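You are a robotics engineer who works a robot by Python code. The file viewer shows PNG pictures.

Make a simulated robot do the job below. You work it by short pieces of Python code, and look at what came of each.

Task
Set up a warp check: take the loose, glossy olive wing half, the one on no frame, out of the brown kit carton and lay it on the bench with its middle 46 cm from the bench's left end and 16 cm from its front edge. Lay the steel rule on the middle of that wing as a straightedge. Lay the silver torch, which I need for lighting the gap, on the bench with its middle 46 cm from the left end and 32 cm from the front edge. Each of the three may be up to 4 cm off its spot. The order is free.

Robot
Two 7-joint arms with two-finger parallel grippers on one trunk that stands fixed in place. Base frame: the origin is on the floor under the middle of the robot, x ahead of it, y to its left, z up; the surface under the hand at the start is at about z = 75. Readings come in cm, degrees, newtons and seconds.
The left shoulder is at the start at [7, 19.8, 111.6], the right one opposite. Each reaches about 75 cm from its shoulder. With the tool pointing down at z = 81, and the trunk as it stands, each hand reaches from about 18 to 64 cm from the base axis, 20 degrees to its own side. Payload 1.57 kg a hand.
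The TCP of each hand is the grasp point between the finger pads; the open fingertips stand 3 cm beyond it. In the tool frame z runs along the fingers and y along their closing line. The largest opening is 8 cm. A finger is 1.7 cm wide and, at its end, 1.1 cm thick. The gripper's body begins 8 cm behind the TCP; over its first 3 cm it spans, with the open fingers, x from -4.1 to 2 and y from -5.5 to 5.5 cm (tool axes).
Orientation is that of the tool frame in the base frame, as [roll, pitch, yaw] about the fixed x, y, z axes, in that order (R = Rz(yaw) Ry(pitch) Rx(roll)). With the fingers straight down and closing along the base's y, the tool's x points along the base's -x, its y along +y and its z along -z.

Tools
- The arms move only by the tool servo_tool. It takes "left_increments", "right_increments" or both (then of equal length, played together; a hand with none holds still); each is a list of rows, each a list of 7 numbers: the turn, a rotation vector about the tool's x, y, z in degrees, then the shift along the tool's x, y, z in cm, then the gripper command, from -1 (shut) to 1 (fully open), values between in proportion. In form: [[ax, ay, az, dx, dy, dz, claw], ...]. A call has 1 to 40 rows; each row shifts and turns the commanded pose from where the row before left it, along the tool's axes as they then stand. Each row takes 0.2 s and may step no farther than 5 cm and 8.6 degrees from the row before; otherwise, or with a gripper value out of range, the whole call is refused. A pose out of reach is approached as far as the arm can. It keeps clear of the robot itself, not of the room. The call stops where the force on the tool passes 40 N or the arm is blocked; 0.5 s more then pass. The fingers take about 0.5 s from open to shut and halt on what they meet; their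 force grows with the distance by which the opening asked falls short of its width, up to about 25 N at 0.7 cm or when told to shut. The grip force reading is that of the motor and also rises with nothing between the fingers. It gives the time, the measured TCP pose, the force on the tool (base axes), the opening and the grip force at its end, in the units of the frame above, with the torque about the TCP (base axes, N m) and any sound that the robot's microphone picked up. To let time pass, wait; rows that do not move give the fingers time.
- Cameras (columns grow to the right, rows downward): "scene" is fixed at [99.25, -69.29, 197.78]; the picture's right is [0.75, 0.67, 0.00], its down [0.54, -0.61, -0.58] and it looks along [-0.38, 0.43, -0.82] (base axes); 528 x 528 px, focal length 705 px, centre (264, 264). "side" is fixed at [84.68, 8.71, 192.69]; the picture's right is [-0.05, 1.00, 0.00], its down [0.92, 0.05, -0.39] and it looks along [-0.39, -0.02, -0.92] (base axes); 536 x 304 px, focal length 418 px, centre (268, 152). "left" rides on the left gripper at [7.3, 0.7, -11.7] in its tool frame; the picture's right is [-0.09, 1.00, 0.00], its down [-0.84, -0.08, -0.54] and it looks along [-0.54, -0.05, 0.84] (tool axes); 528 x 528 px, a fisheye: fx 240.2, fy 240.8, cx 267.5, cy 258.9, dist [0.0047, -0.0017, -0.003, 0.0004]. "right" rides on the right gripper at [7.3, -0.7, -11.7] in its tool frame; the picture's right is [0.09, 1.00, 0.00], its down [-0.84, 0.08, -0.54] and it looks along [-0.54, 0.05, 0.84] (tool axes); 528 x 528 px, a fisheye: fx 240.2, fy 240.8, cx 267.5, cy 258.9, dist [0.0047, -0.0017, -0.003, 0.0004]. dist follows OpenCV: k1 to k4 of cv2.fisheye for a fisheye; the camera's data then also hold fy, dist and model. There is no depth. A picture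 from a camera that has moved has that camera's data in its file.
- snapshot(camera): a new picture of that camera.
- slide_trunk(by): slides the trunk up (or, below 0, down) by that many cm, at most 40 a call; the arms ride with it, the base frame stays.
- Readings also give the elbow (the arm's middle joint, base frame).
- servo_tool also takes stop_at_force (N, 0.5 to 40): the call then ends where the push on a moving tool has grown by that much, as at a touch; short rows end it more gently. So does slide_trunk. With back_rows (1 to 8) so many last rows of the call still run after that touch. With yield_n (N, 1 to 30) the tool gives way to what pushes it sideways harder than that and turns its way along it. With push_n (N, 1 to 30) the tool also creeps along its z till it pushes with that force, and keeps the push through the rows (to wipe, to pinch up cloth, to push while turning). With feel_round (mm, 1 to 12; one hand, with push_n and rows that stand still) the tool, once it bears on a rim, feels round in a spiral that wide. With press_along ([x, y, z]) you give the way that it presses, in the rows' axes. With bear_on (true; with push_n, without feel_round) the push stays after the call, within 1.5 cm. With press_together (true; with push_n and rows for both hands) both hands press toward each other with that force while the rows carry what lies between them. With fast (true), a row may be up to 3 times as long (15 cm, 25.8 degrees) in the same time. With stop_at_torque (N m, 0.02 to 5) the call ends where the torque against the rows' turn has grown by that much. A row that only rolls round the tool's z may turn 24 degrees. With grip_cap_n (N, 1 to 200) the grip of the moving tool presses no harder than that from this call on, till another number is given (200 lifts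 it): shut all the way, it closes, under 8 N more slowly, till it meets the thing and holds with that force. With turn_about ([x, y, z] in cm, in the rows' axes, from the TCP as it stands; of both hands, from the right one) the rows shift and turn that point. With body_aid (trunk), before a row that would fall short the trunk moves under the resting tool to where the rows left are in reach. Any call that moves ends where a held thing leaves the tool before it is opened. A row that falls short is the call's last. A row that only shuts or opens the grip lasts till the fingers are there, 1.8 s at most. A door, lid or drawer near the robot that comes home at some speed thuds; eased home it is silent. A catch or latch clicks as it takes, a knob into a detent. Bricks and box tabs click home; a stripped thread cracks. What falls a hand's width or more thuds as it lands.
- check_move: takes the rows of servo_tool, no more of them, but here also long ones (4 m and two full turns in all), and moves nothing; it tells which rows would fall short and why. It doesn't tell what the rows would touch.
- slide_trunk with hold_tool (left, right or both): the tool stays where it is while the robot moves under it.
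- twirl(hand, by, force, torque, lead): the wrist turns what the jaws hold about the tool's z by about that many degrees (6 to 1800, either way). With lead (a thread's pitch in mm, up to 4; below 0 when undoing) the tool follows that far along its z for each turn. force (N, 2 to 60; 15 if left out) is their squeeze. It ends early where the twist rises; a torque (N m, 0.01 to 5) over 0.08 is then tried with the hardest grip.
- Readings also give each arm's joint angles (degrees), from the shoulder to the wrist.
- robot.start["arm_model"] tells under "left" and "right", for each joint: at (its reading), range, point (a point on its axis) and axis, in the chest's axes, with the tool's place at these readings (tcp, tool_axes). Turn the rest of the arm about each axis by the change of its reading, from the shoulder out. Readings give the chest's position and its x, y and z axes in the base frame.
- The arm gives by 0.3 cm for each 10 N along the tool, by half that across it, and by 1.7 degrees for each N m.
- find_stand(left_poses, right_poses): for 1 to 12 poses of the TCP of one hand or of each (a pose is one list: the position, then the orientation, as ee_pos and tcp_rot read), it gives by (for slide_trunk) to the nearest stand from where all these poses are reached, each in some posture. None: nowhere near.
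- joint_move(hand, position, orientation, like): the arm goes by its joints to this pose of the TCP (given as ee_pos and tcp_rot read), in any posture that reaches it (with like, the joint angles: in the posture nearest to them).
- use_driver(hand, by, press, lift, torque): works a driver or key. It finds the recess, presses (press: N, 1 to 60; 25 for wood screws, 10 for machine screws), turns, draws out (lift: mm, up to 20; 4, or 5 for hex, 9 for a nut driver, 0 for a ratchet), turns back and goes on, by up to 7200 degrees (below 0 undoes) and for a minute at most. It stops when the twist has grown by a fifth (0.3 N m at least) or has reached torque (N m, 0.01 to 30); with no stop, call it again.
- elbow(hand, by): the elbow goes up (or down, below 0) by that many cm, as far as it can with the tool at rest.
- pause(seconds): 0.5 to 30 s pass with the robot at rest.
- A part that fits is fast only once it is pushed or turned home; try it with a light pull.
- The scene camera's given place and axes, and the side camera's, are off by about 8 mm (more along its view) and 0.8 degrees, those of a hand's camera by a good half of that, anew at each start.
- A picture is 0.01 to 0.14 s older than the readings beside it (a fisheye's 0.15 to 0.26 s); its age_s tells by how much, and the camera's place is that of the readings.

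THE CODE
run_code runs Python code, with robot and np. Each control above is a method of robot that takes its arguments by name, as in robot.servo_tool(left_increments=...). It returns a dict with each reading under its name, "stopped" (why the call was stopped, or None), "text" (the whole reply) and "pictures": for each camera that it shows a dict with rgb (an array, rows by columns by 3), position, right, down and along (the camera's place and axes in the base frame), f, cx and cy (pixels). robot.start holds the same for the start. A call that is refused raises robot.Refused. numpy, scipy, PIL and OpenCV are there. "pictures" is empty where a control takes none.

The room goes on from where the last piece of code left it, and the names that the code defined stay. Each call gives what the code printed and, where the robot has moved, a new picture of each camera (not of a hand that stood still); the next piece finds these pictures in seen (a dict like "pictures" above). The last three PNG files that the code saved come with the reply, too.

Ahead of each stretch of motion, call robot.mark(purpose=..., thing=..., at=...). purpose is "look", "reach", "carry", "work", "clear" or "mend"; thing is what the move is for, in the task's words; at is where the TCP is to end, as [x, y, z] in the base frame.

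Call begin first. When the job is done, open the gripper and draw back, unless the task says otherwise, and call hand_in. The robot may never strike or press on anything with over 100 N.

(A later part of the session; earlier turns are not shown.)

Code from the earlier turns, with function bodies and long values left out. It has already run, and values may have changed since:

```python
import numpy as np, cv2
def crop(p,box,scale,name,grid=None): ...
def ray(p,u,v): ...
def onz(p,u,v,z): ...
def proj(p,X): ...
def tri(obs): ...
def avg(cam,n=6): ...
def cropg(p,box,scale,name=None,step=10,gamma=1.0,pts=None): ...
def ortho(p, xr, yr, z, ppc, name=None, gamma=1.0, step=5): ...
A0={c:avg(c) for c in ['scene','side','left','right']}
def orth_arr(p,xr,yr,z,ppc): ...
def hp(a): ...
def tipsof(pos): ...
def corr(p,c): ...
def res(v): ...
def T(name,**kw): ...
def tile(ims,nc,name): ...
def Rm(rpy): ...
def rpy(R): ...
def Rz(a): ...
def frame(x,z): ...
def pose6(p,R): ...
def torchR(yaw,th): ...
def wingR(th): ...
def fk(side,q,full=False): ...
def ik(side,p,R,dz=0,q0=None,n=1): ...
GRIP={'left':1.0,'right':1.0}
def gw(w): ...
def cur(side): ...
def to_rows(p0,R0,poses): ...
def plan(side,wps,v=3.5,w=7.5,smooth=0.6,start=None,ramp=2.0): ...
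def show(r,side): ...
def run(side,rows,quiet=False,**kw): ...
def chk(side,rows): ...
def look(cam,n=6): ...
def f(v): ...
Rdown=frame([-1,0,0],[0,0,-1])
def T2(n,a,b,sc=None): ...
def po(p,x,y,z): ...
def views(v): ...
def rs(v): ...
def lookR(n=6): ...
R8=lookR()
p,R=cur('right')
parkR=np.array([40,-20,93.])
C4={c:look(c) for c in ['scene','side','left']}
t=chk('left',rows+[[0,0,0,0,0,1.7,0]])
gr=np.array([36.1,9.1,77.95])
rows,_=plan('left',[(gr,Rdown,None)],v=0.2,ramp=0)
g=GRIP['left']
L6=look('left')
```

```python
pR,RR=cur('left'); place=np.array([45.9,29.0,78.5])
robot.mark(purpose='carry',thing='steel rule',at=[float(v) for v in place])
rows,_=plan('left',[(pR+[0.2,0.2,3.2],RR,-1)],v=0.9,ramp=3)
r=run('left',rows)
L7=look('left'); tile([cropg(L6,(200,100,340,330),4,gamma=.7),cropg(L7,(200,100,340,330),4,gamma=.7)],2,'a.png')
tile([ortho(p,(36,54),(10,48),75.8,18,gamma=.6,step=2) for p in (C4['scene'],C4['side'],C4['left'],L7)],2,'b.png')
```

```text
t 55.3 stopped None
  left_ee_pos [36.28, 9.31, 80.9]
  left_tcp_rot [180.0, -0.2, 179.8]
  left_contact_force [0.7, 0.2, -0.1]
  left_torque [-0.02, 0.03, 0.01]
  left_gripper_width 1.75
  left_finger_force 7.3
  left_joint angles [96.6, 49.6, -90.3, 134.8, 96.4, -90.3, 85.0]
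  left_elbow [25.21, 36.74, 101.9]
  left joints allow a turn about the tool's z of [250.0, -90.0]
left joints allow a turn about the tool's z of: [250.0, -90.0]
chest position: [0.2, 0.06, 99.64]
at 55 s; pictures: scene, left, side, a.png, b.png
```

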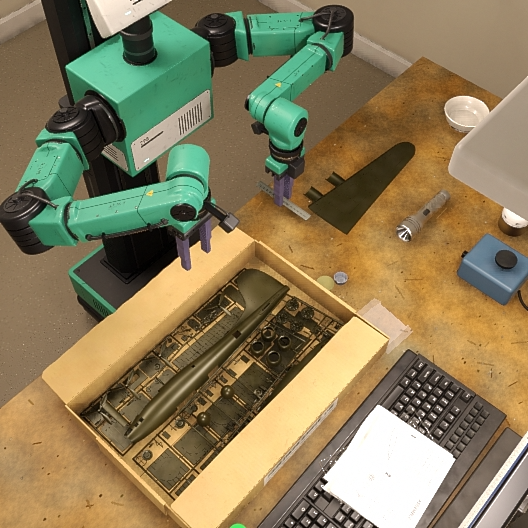

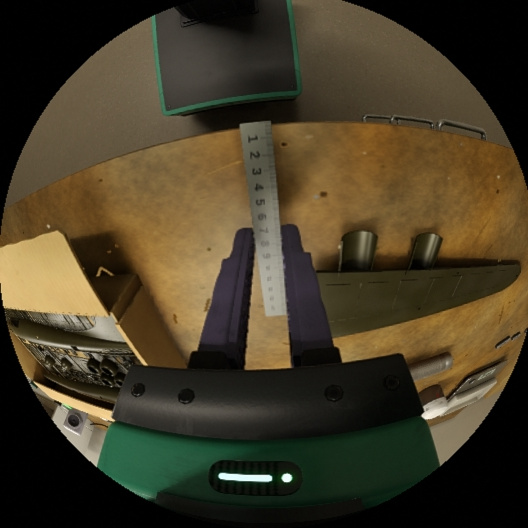

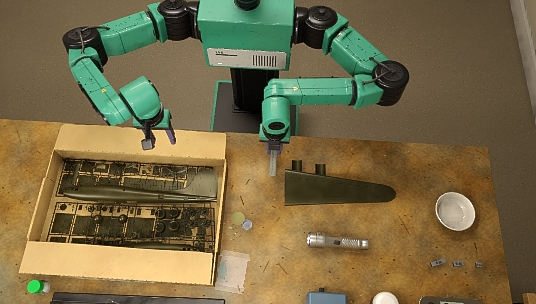

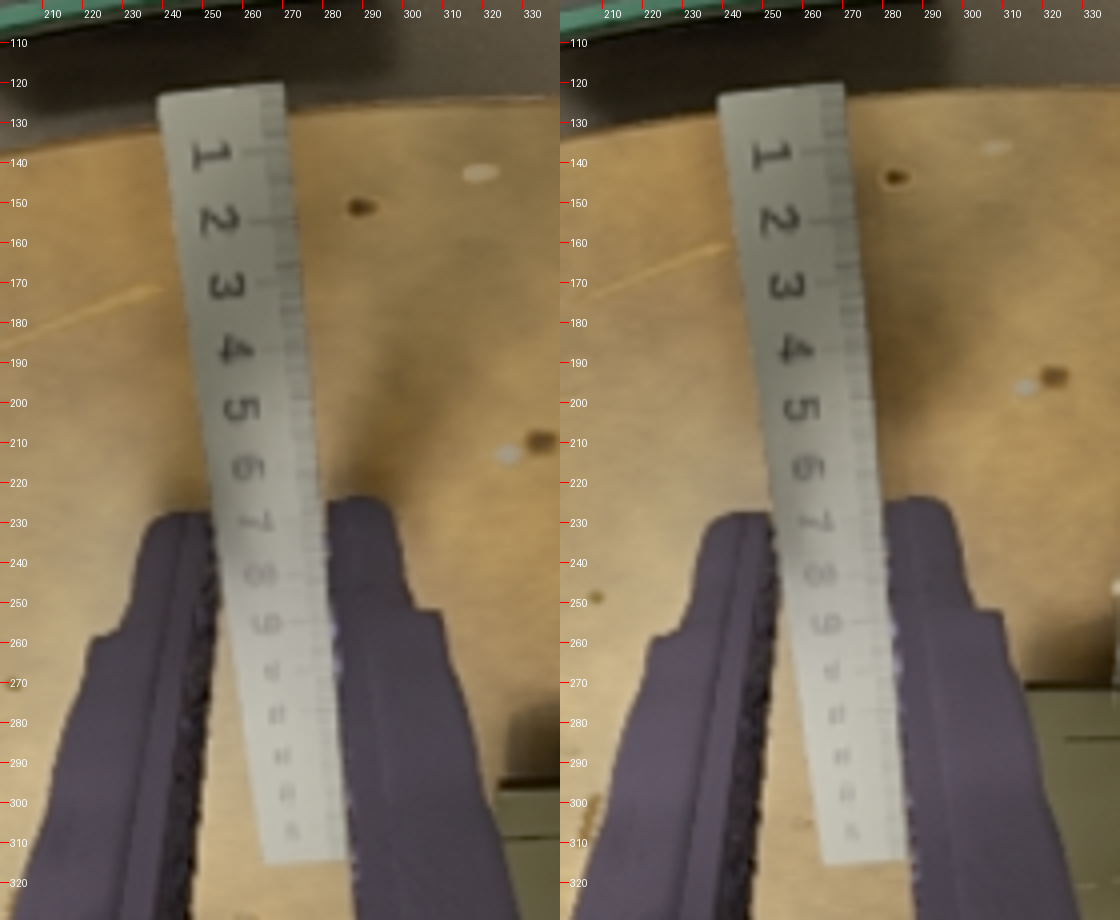

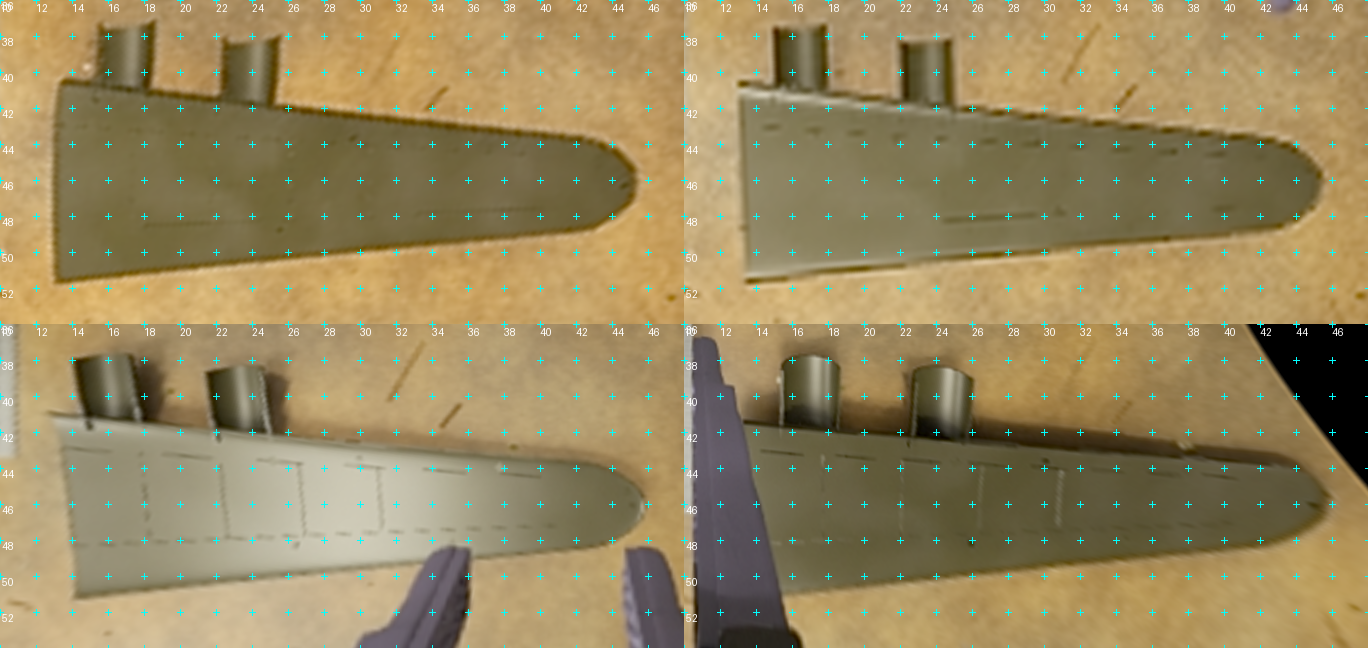

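```python
Rr=frame([0,-1,0],[-np.sin(np.radians(3)),0,-np.cos(np.radians(3))]); place=np.array([46.05,29.0,78.4])
robot.mark(purpose='carry',thing='steel rule',at=[float(v) for v in place])
rows,_=plan('left',[([45.2,27.4,81.2],Rr,-1),(place+[0,0,0.9],Rr,-1)],v=1.8,w=6,ramp=3.5,smooth=.8)
t=chk('left',rows)
if 'every row' in t:
    r=run('left',rows)
    if r['stopped'] is None:
        L8=look('left',2)
        rows,_=plan('left',[(place+[0,0,-0.3],Rr,-1)],v=0.1,ramp=0)
        r=run('left',rows,stop_at_force=1.5)
        L9=look('left'); tile([cropg(L8,(170,90,370,340),3.2,gamma=.7,step=20),cropg(L9,(170,90,370,340),3.2,gamma=.7,step=20)],2,'a.png')
```

```text
20 rows: every row is in reach
t 59.7 stopped None
  left_ee_pos [45.94, 28.97, 79.48]
  left_tcp_rot [176.9, 0.2, -89.9]
  left_contact_force [1.1, 0.5, -0.4]
  left_torque [0.0, -0.05, 0.02]
  left_gripper_width 1.75
  left_finger_force 6.3
  left_joint angles [94.2, 65.8, -92.7, 107.4, 93.6, -92.8, 131.7]
  left_elbow [19.9, 41.47, 100.28]
  left joints allow a turn about the tool's z of [300.0, -40.0]
left joints allow a turn about the tool's z of: [300.0, -40.0]
chest position: [0.21, 0.1, 99.64]
t 62.9 stopped stopped in row 14 (left hand): the force on the tool changed by as much as was asked; the commanded pose now lies on the row's line, as far along as the tool got
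  left_ee_pos [45.95, 28.97, 78.38]
  left_tcp_rot [176.9, 0.2, -90.0]
  left_contact_force [0.1, 0.1, -0.1]
  left_torque [-0.01, -0.02, -0.02]
  left_gripper_width 1.75
  left_finger_force 6.6
  left_joint angles [94.0, 65.5, -94.9, 107.2, 92.9, -90.5, 131.7]
  left_elbow [19.99, 41.31, 100.55]
  left joints allow a turn about the tool's z of [300.0, -40.0]
left joints allow a turn about the tool's z of: [300.0, -40.0]
chest position: [0.1, 0.04, 99.67]
stopped in row 14 (left hand): the force on the tool changed by as much as was asked; the commanded pose now lies on the row's line, as far along as the tool got
at 63 s; pictures: scene, left, side, a.png
```

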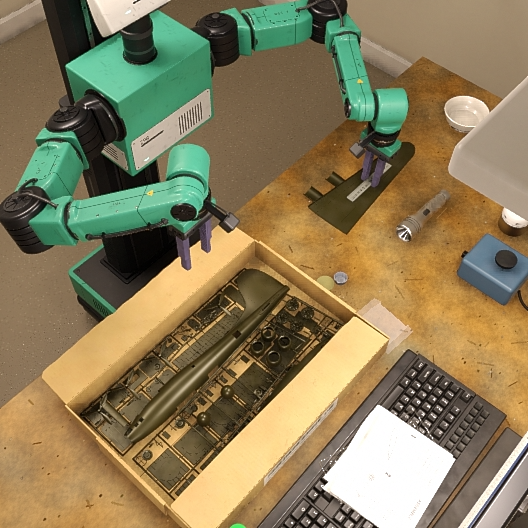

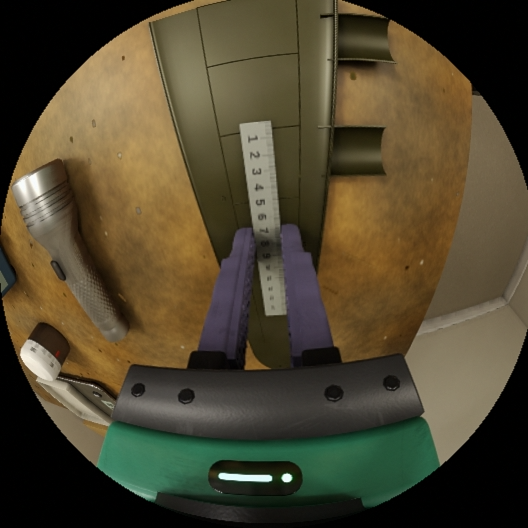

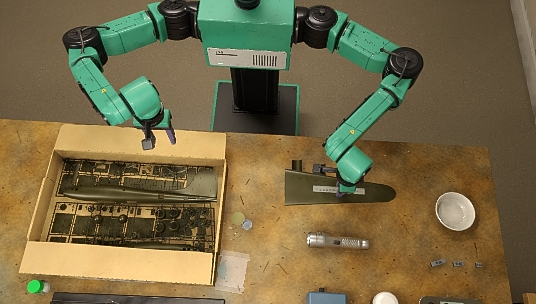

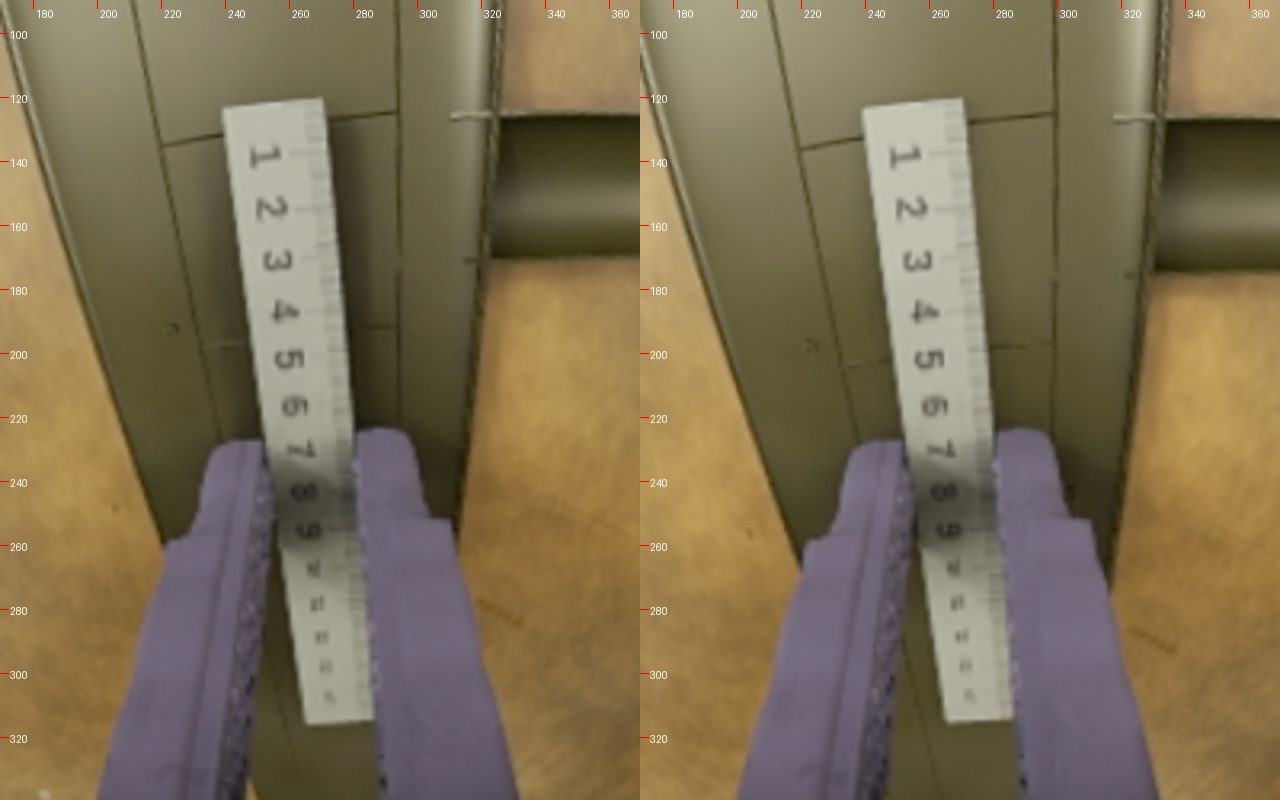

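```python
p,R=cur('left'); end=np.array([42.5,31,93.5])
robot.mark(purpose='clear',thing='steel rule',at=[float(v) for v in end])
rows=[[0,0,0,0,0,0,gw(2.5)]]; GRIP['left']=gw(2.5)
rows+=plan('left',[(p+[0,0,3.5],R,None),(end,R,1.0)],v=3,ramp=3)[0]
r=run('left',rows)
C5={c:look(c) for c in ['scene','side','left']}
tile([ortho(C5[c],(26,68),(6,78),75.6,9.5,gamma=.7,step=5) for c in C5],2,'a.png')
ortho(C5['left'],(34,66),(10,48),75.6,28,'b.png',gamma=.7,step=2)
tile([cropg(A0['scene'],(0,0,528,528),1.25,step=100),cropg(C5['scene'],(0,0,528,528),1.25,step=100),cropg(A0['side'],(0,0,528,528),1.25,step=100),cropg(C5['side'],(0,0,528,528),1.25,step=100)],2,'c.png')
```

```text
t 65.5 stopped None
  left_ee_pos [42.59, 31.12, 93.57]
  left_tcp_rot [176.9, 0.2, -90.0]
  left_contact_force [0.0, -0.4, 0.8]
  left_torque [0.0, 0.0, 0.01]
  left_gripper_width 7.85
  left_finger_force 0.0
  left_joint angles [107.5, 68.6, -81.5, 106.8, 105.9, -113.8, 132.0]
  left_elbow [18.08, 42.44, 103.55]
  left joints allow a turn about the tool's z of [300.0, -40.0]
left joints allow a turn about the tool's z of: [300.0, -40.0]
chest position: [0.08, 0.05, 99.68]
at 66 s; pictures: scene, left, side, a.png, b.png, c.png
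```

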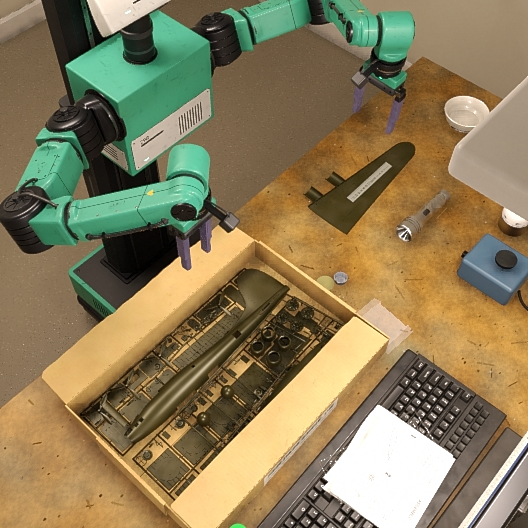

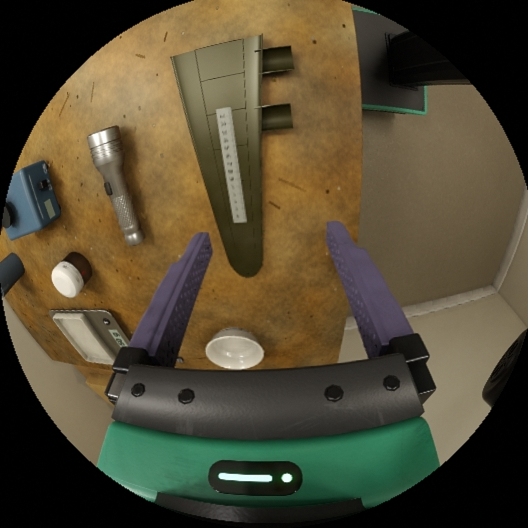

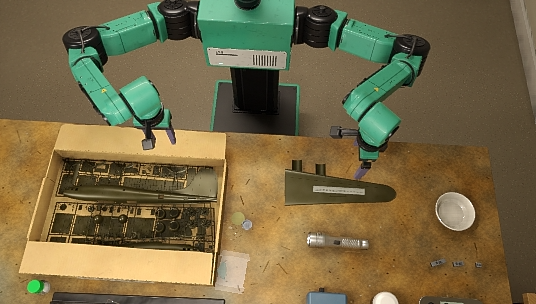

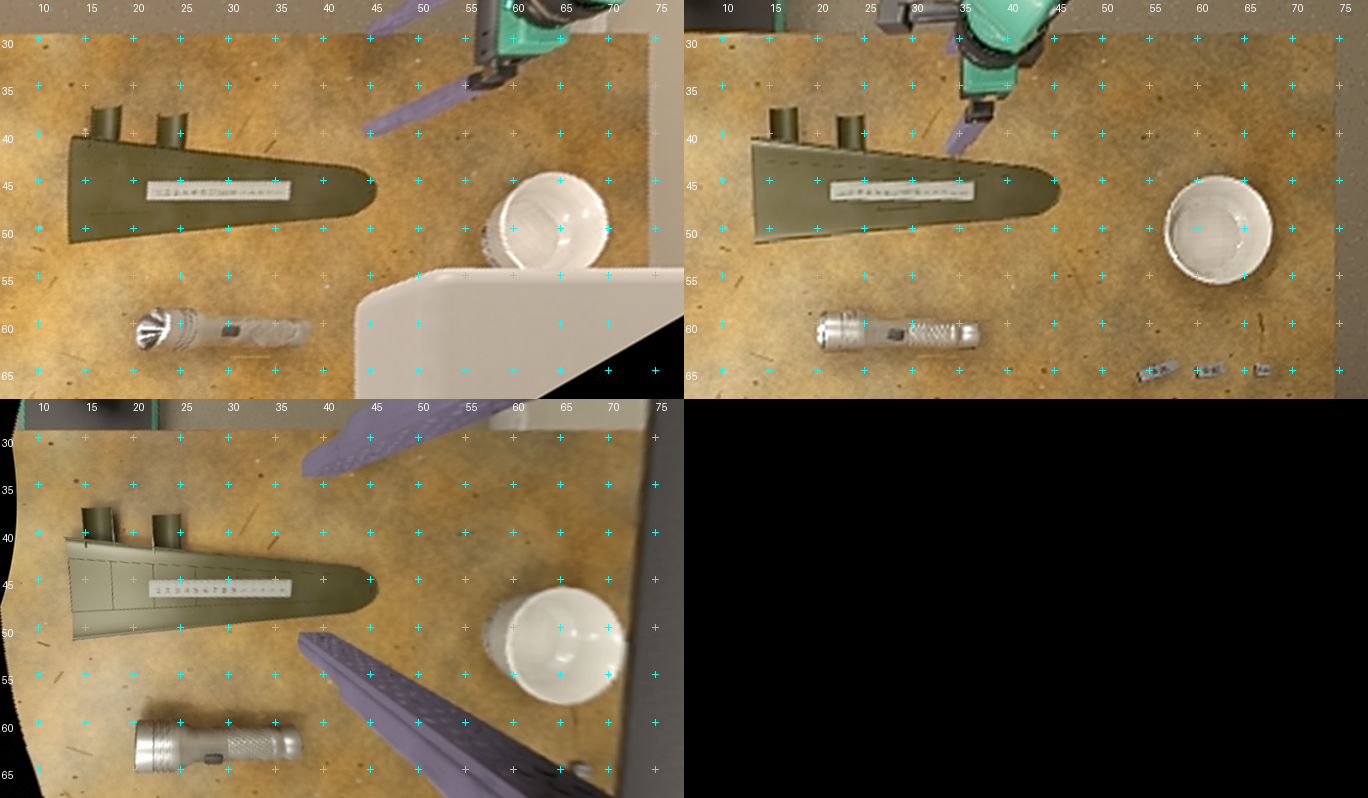

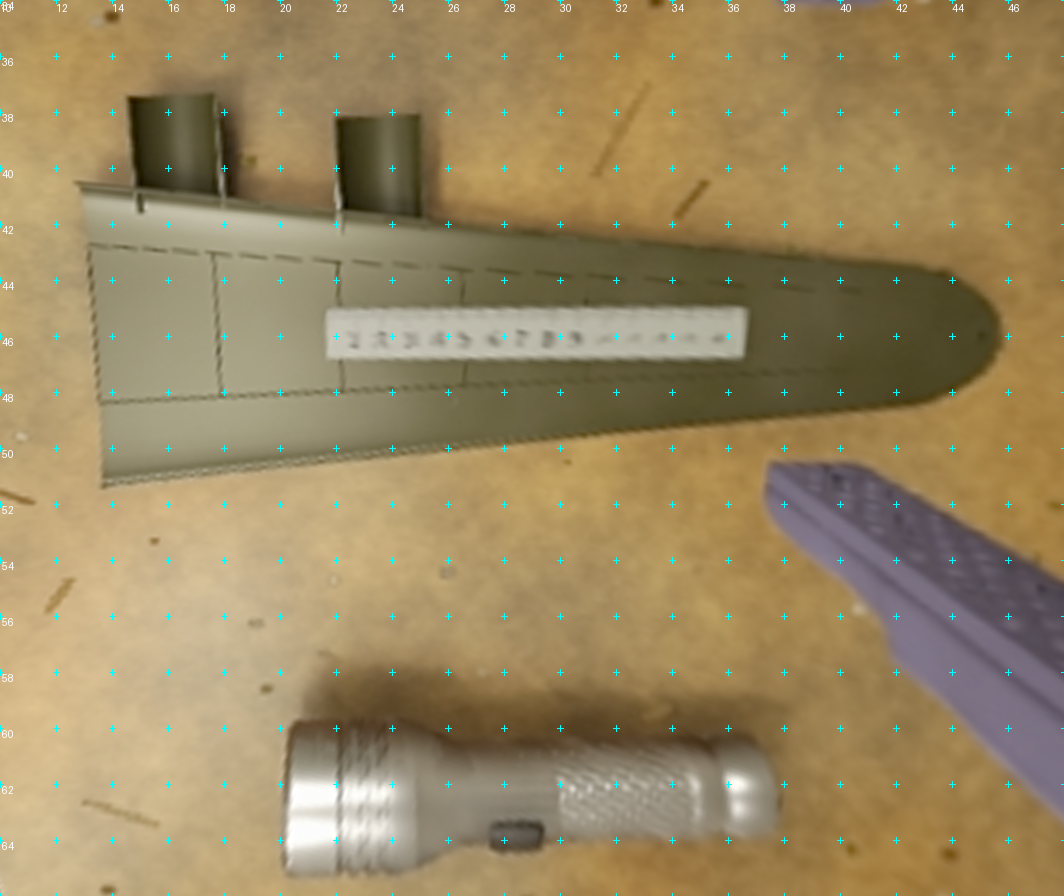

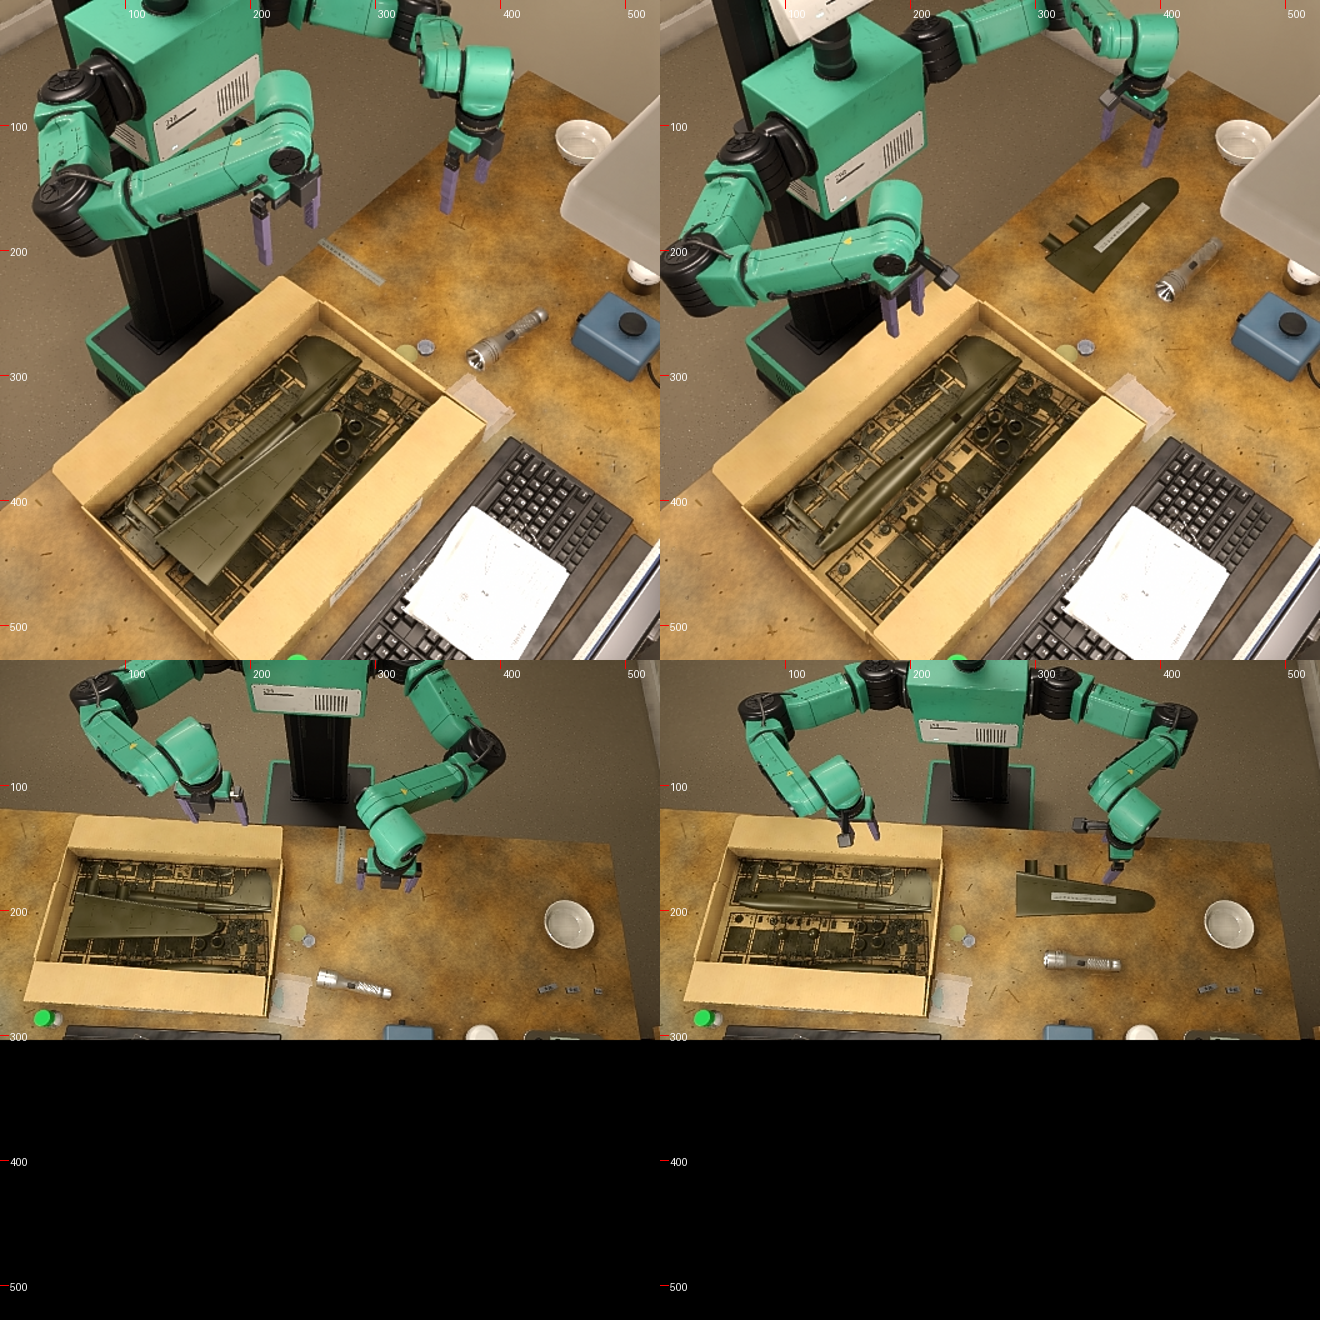

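Request:
hand_in()

```text
Handed in.
```

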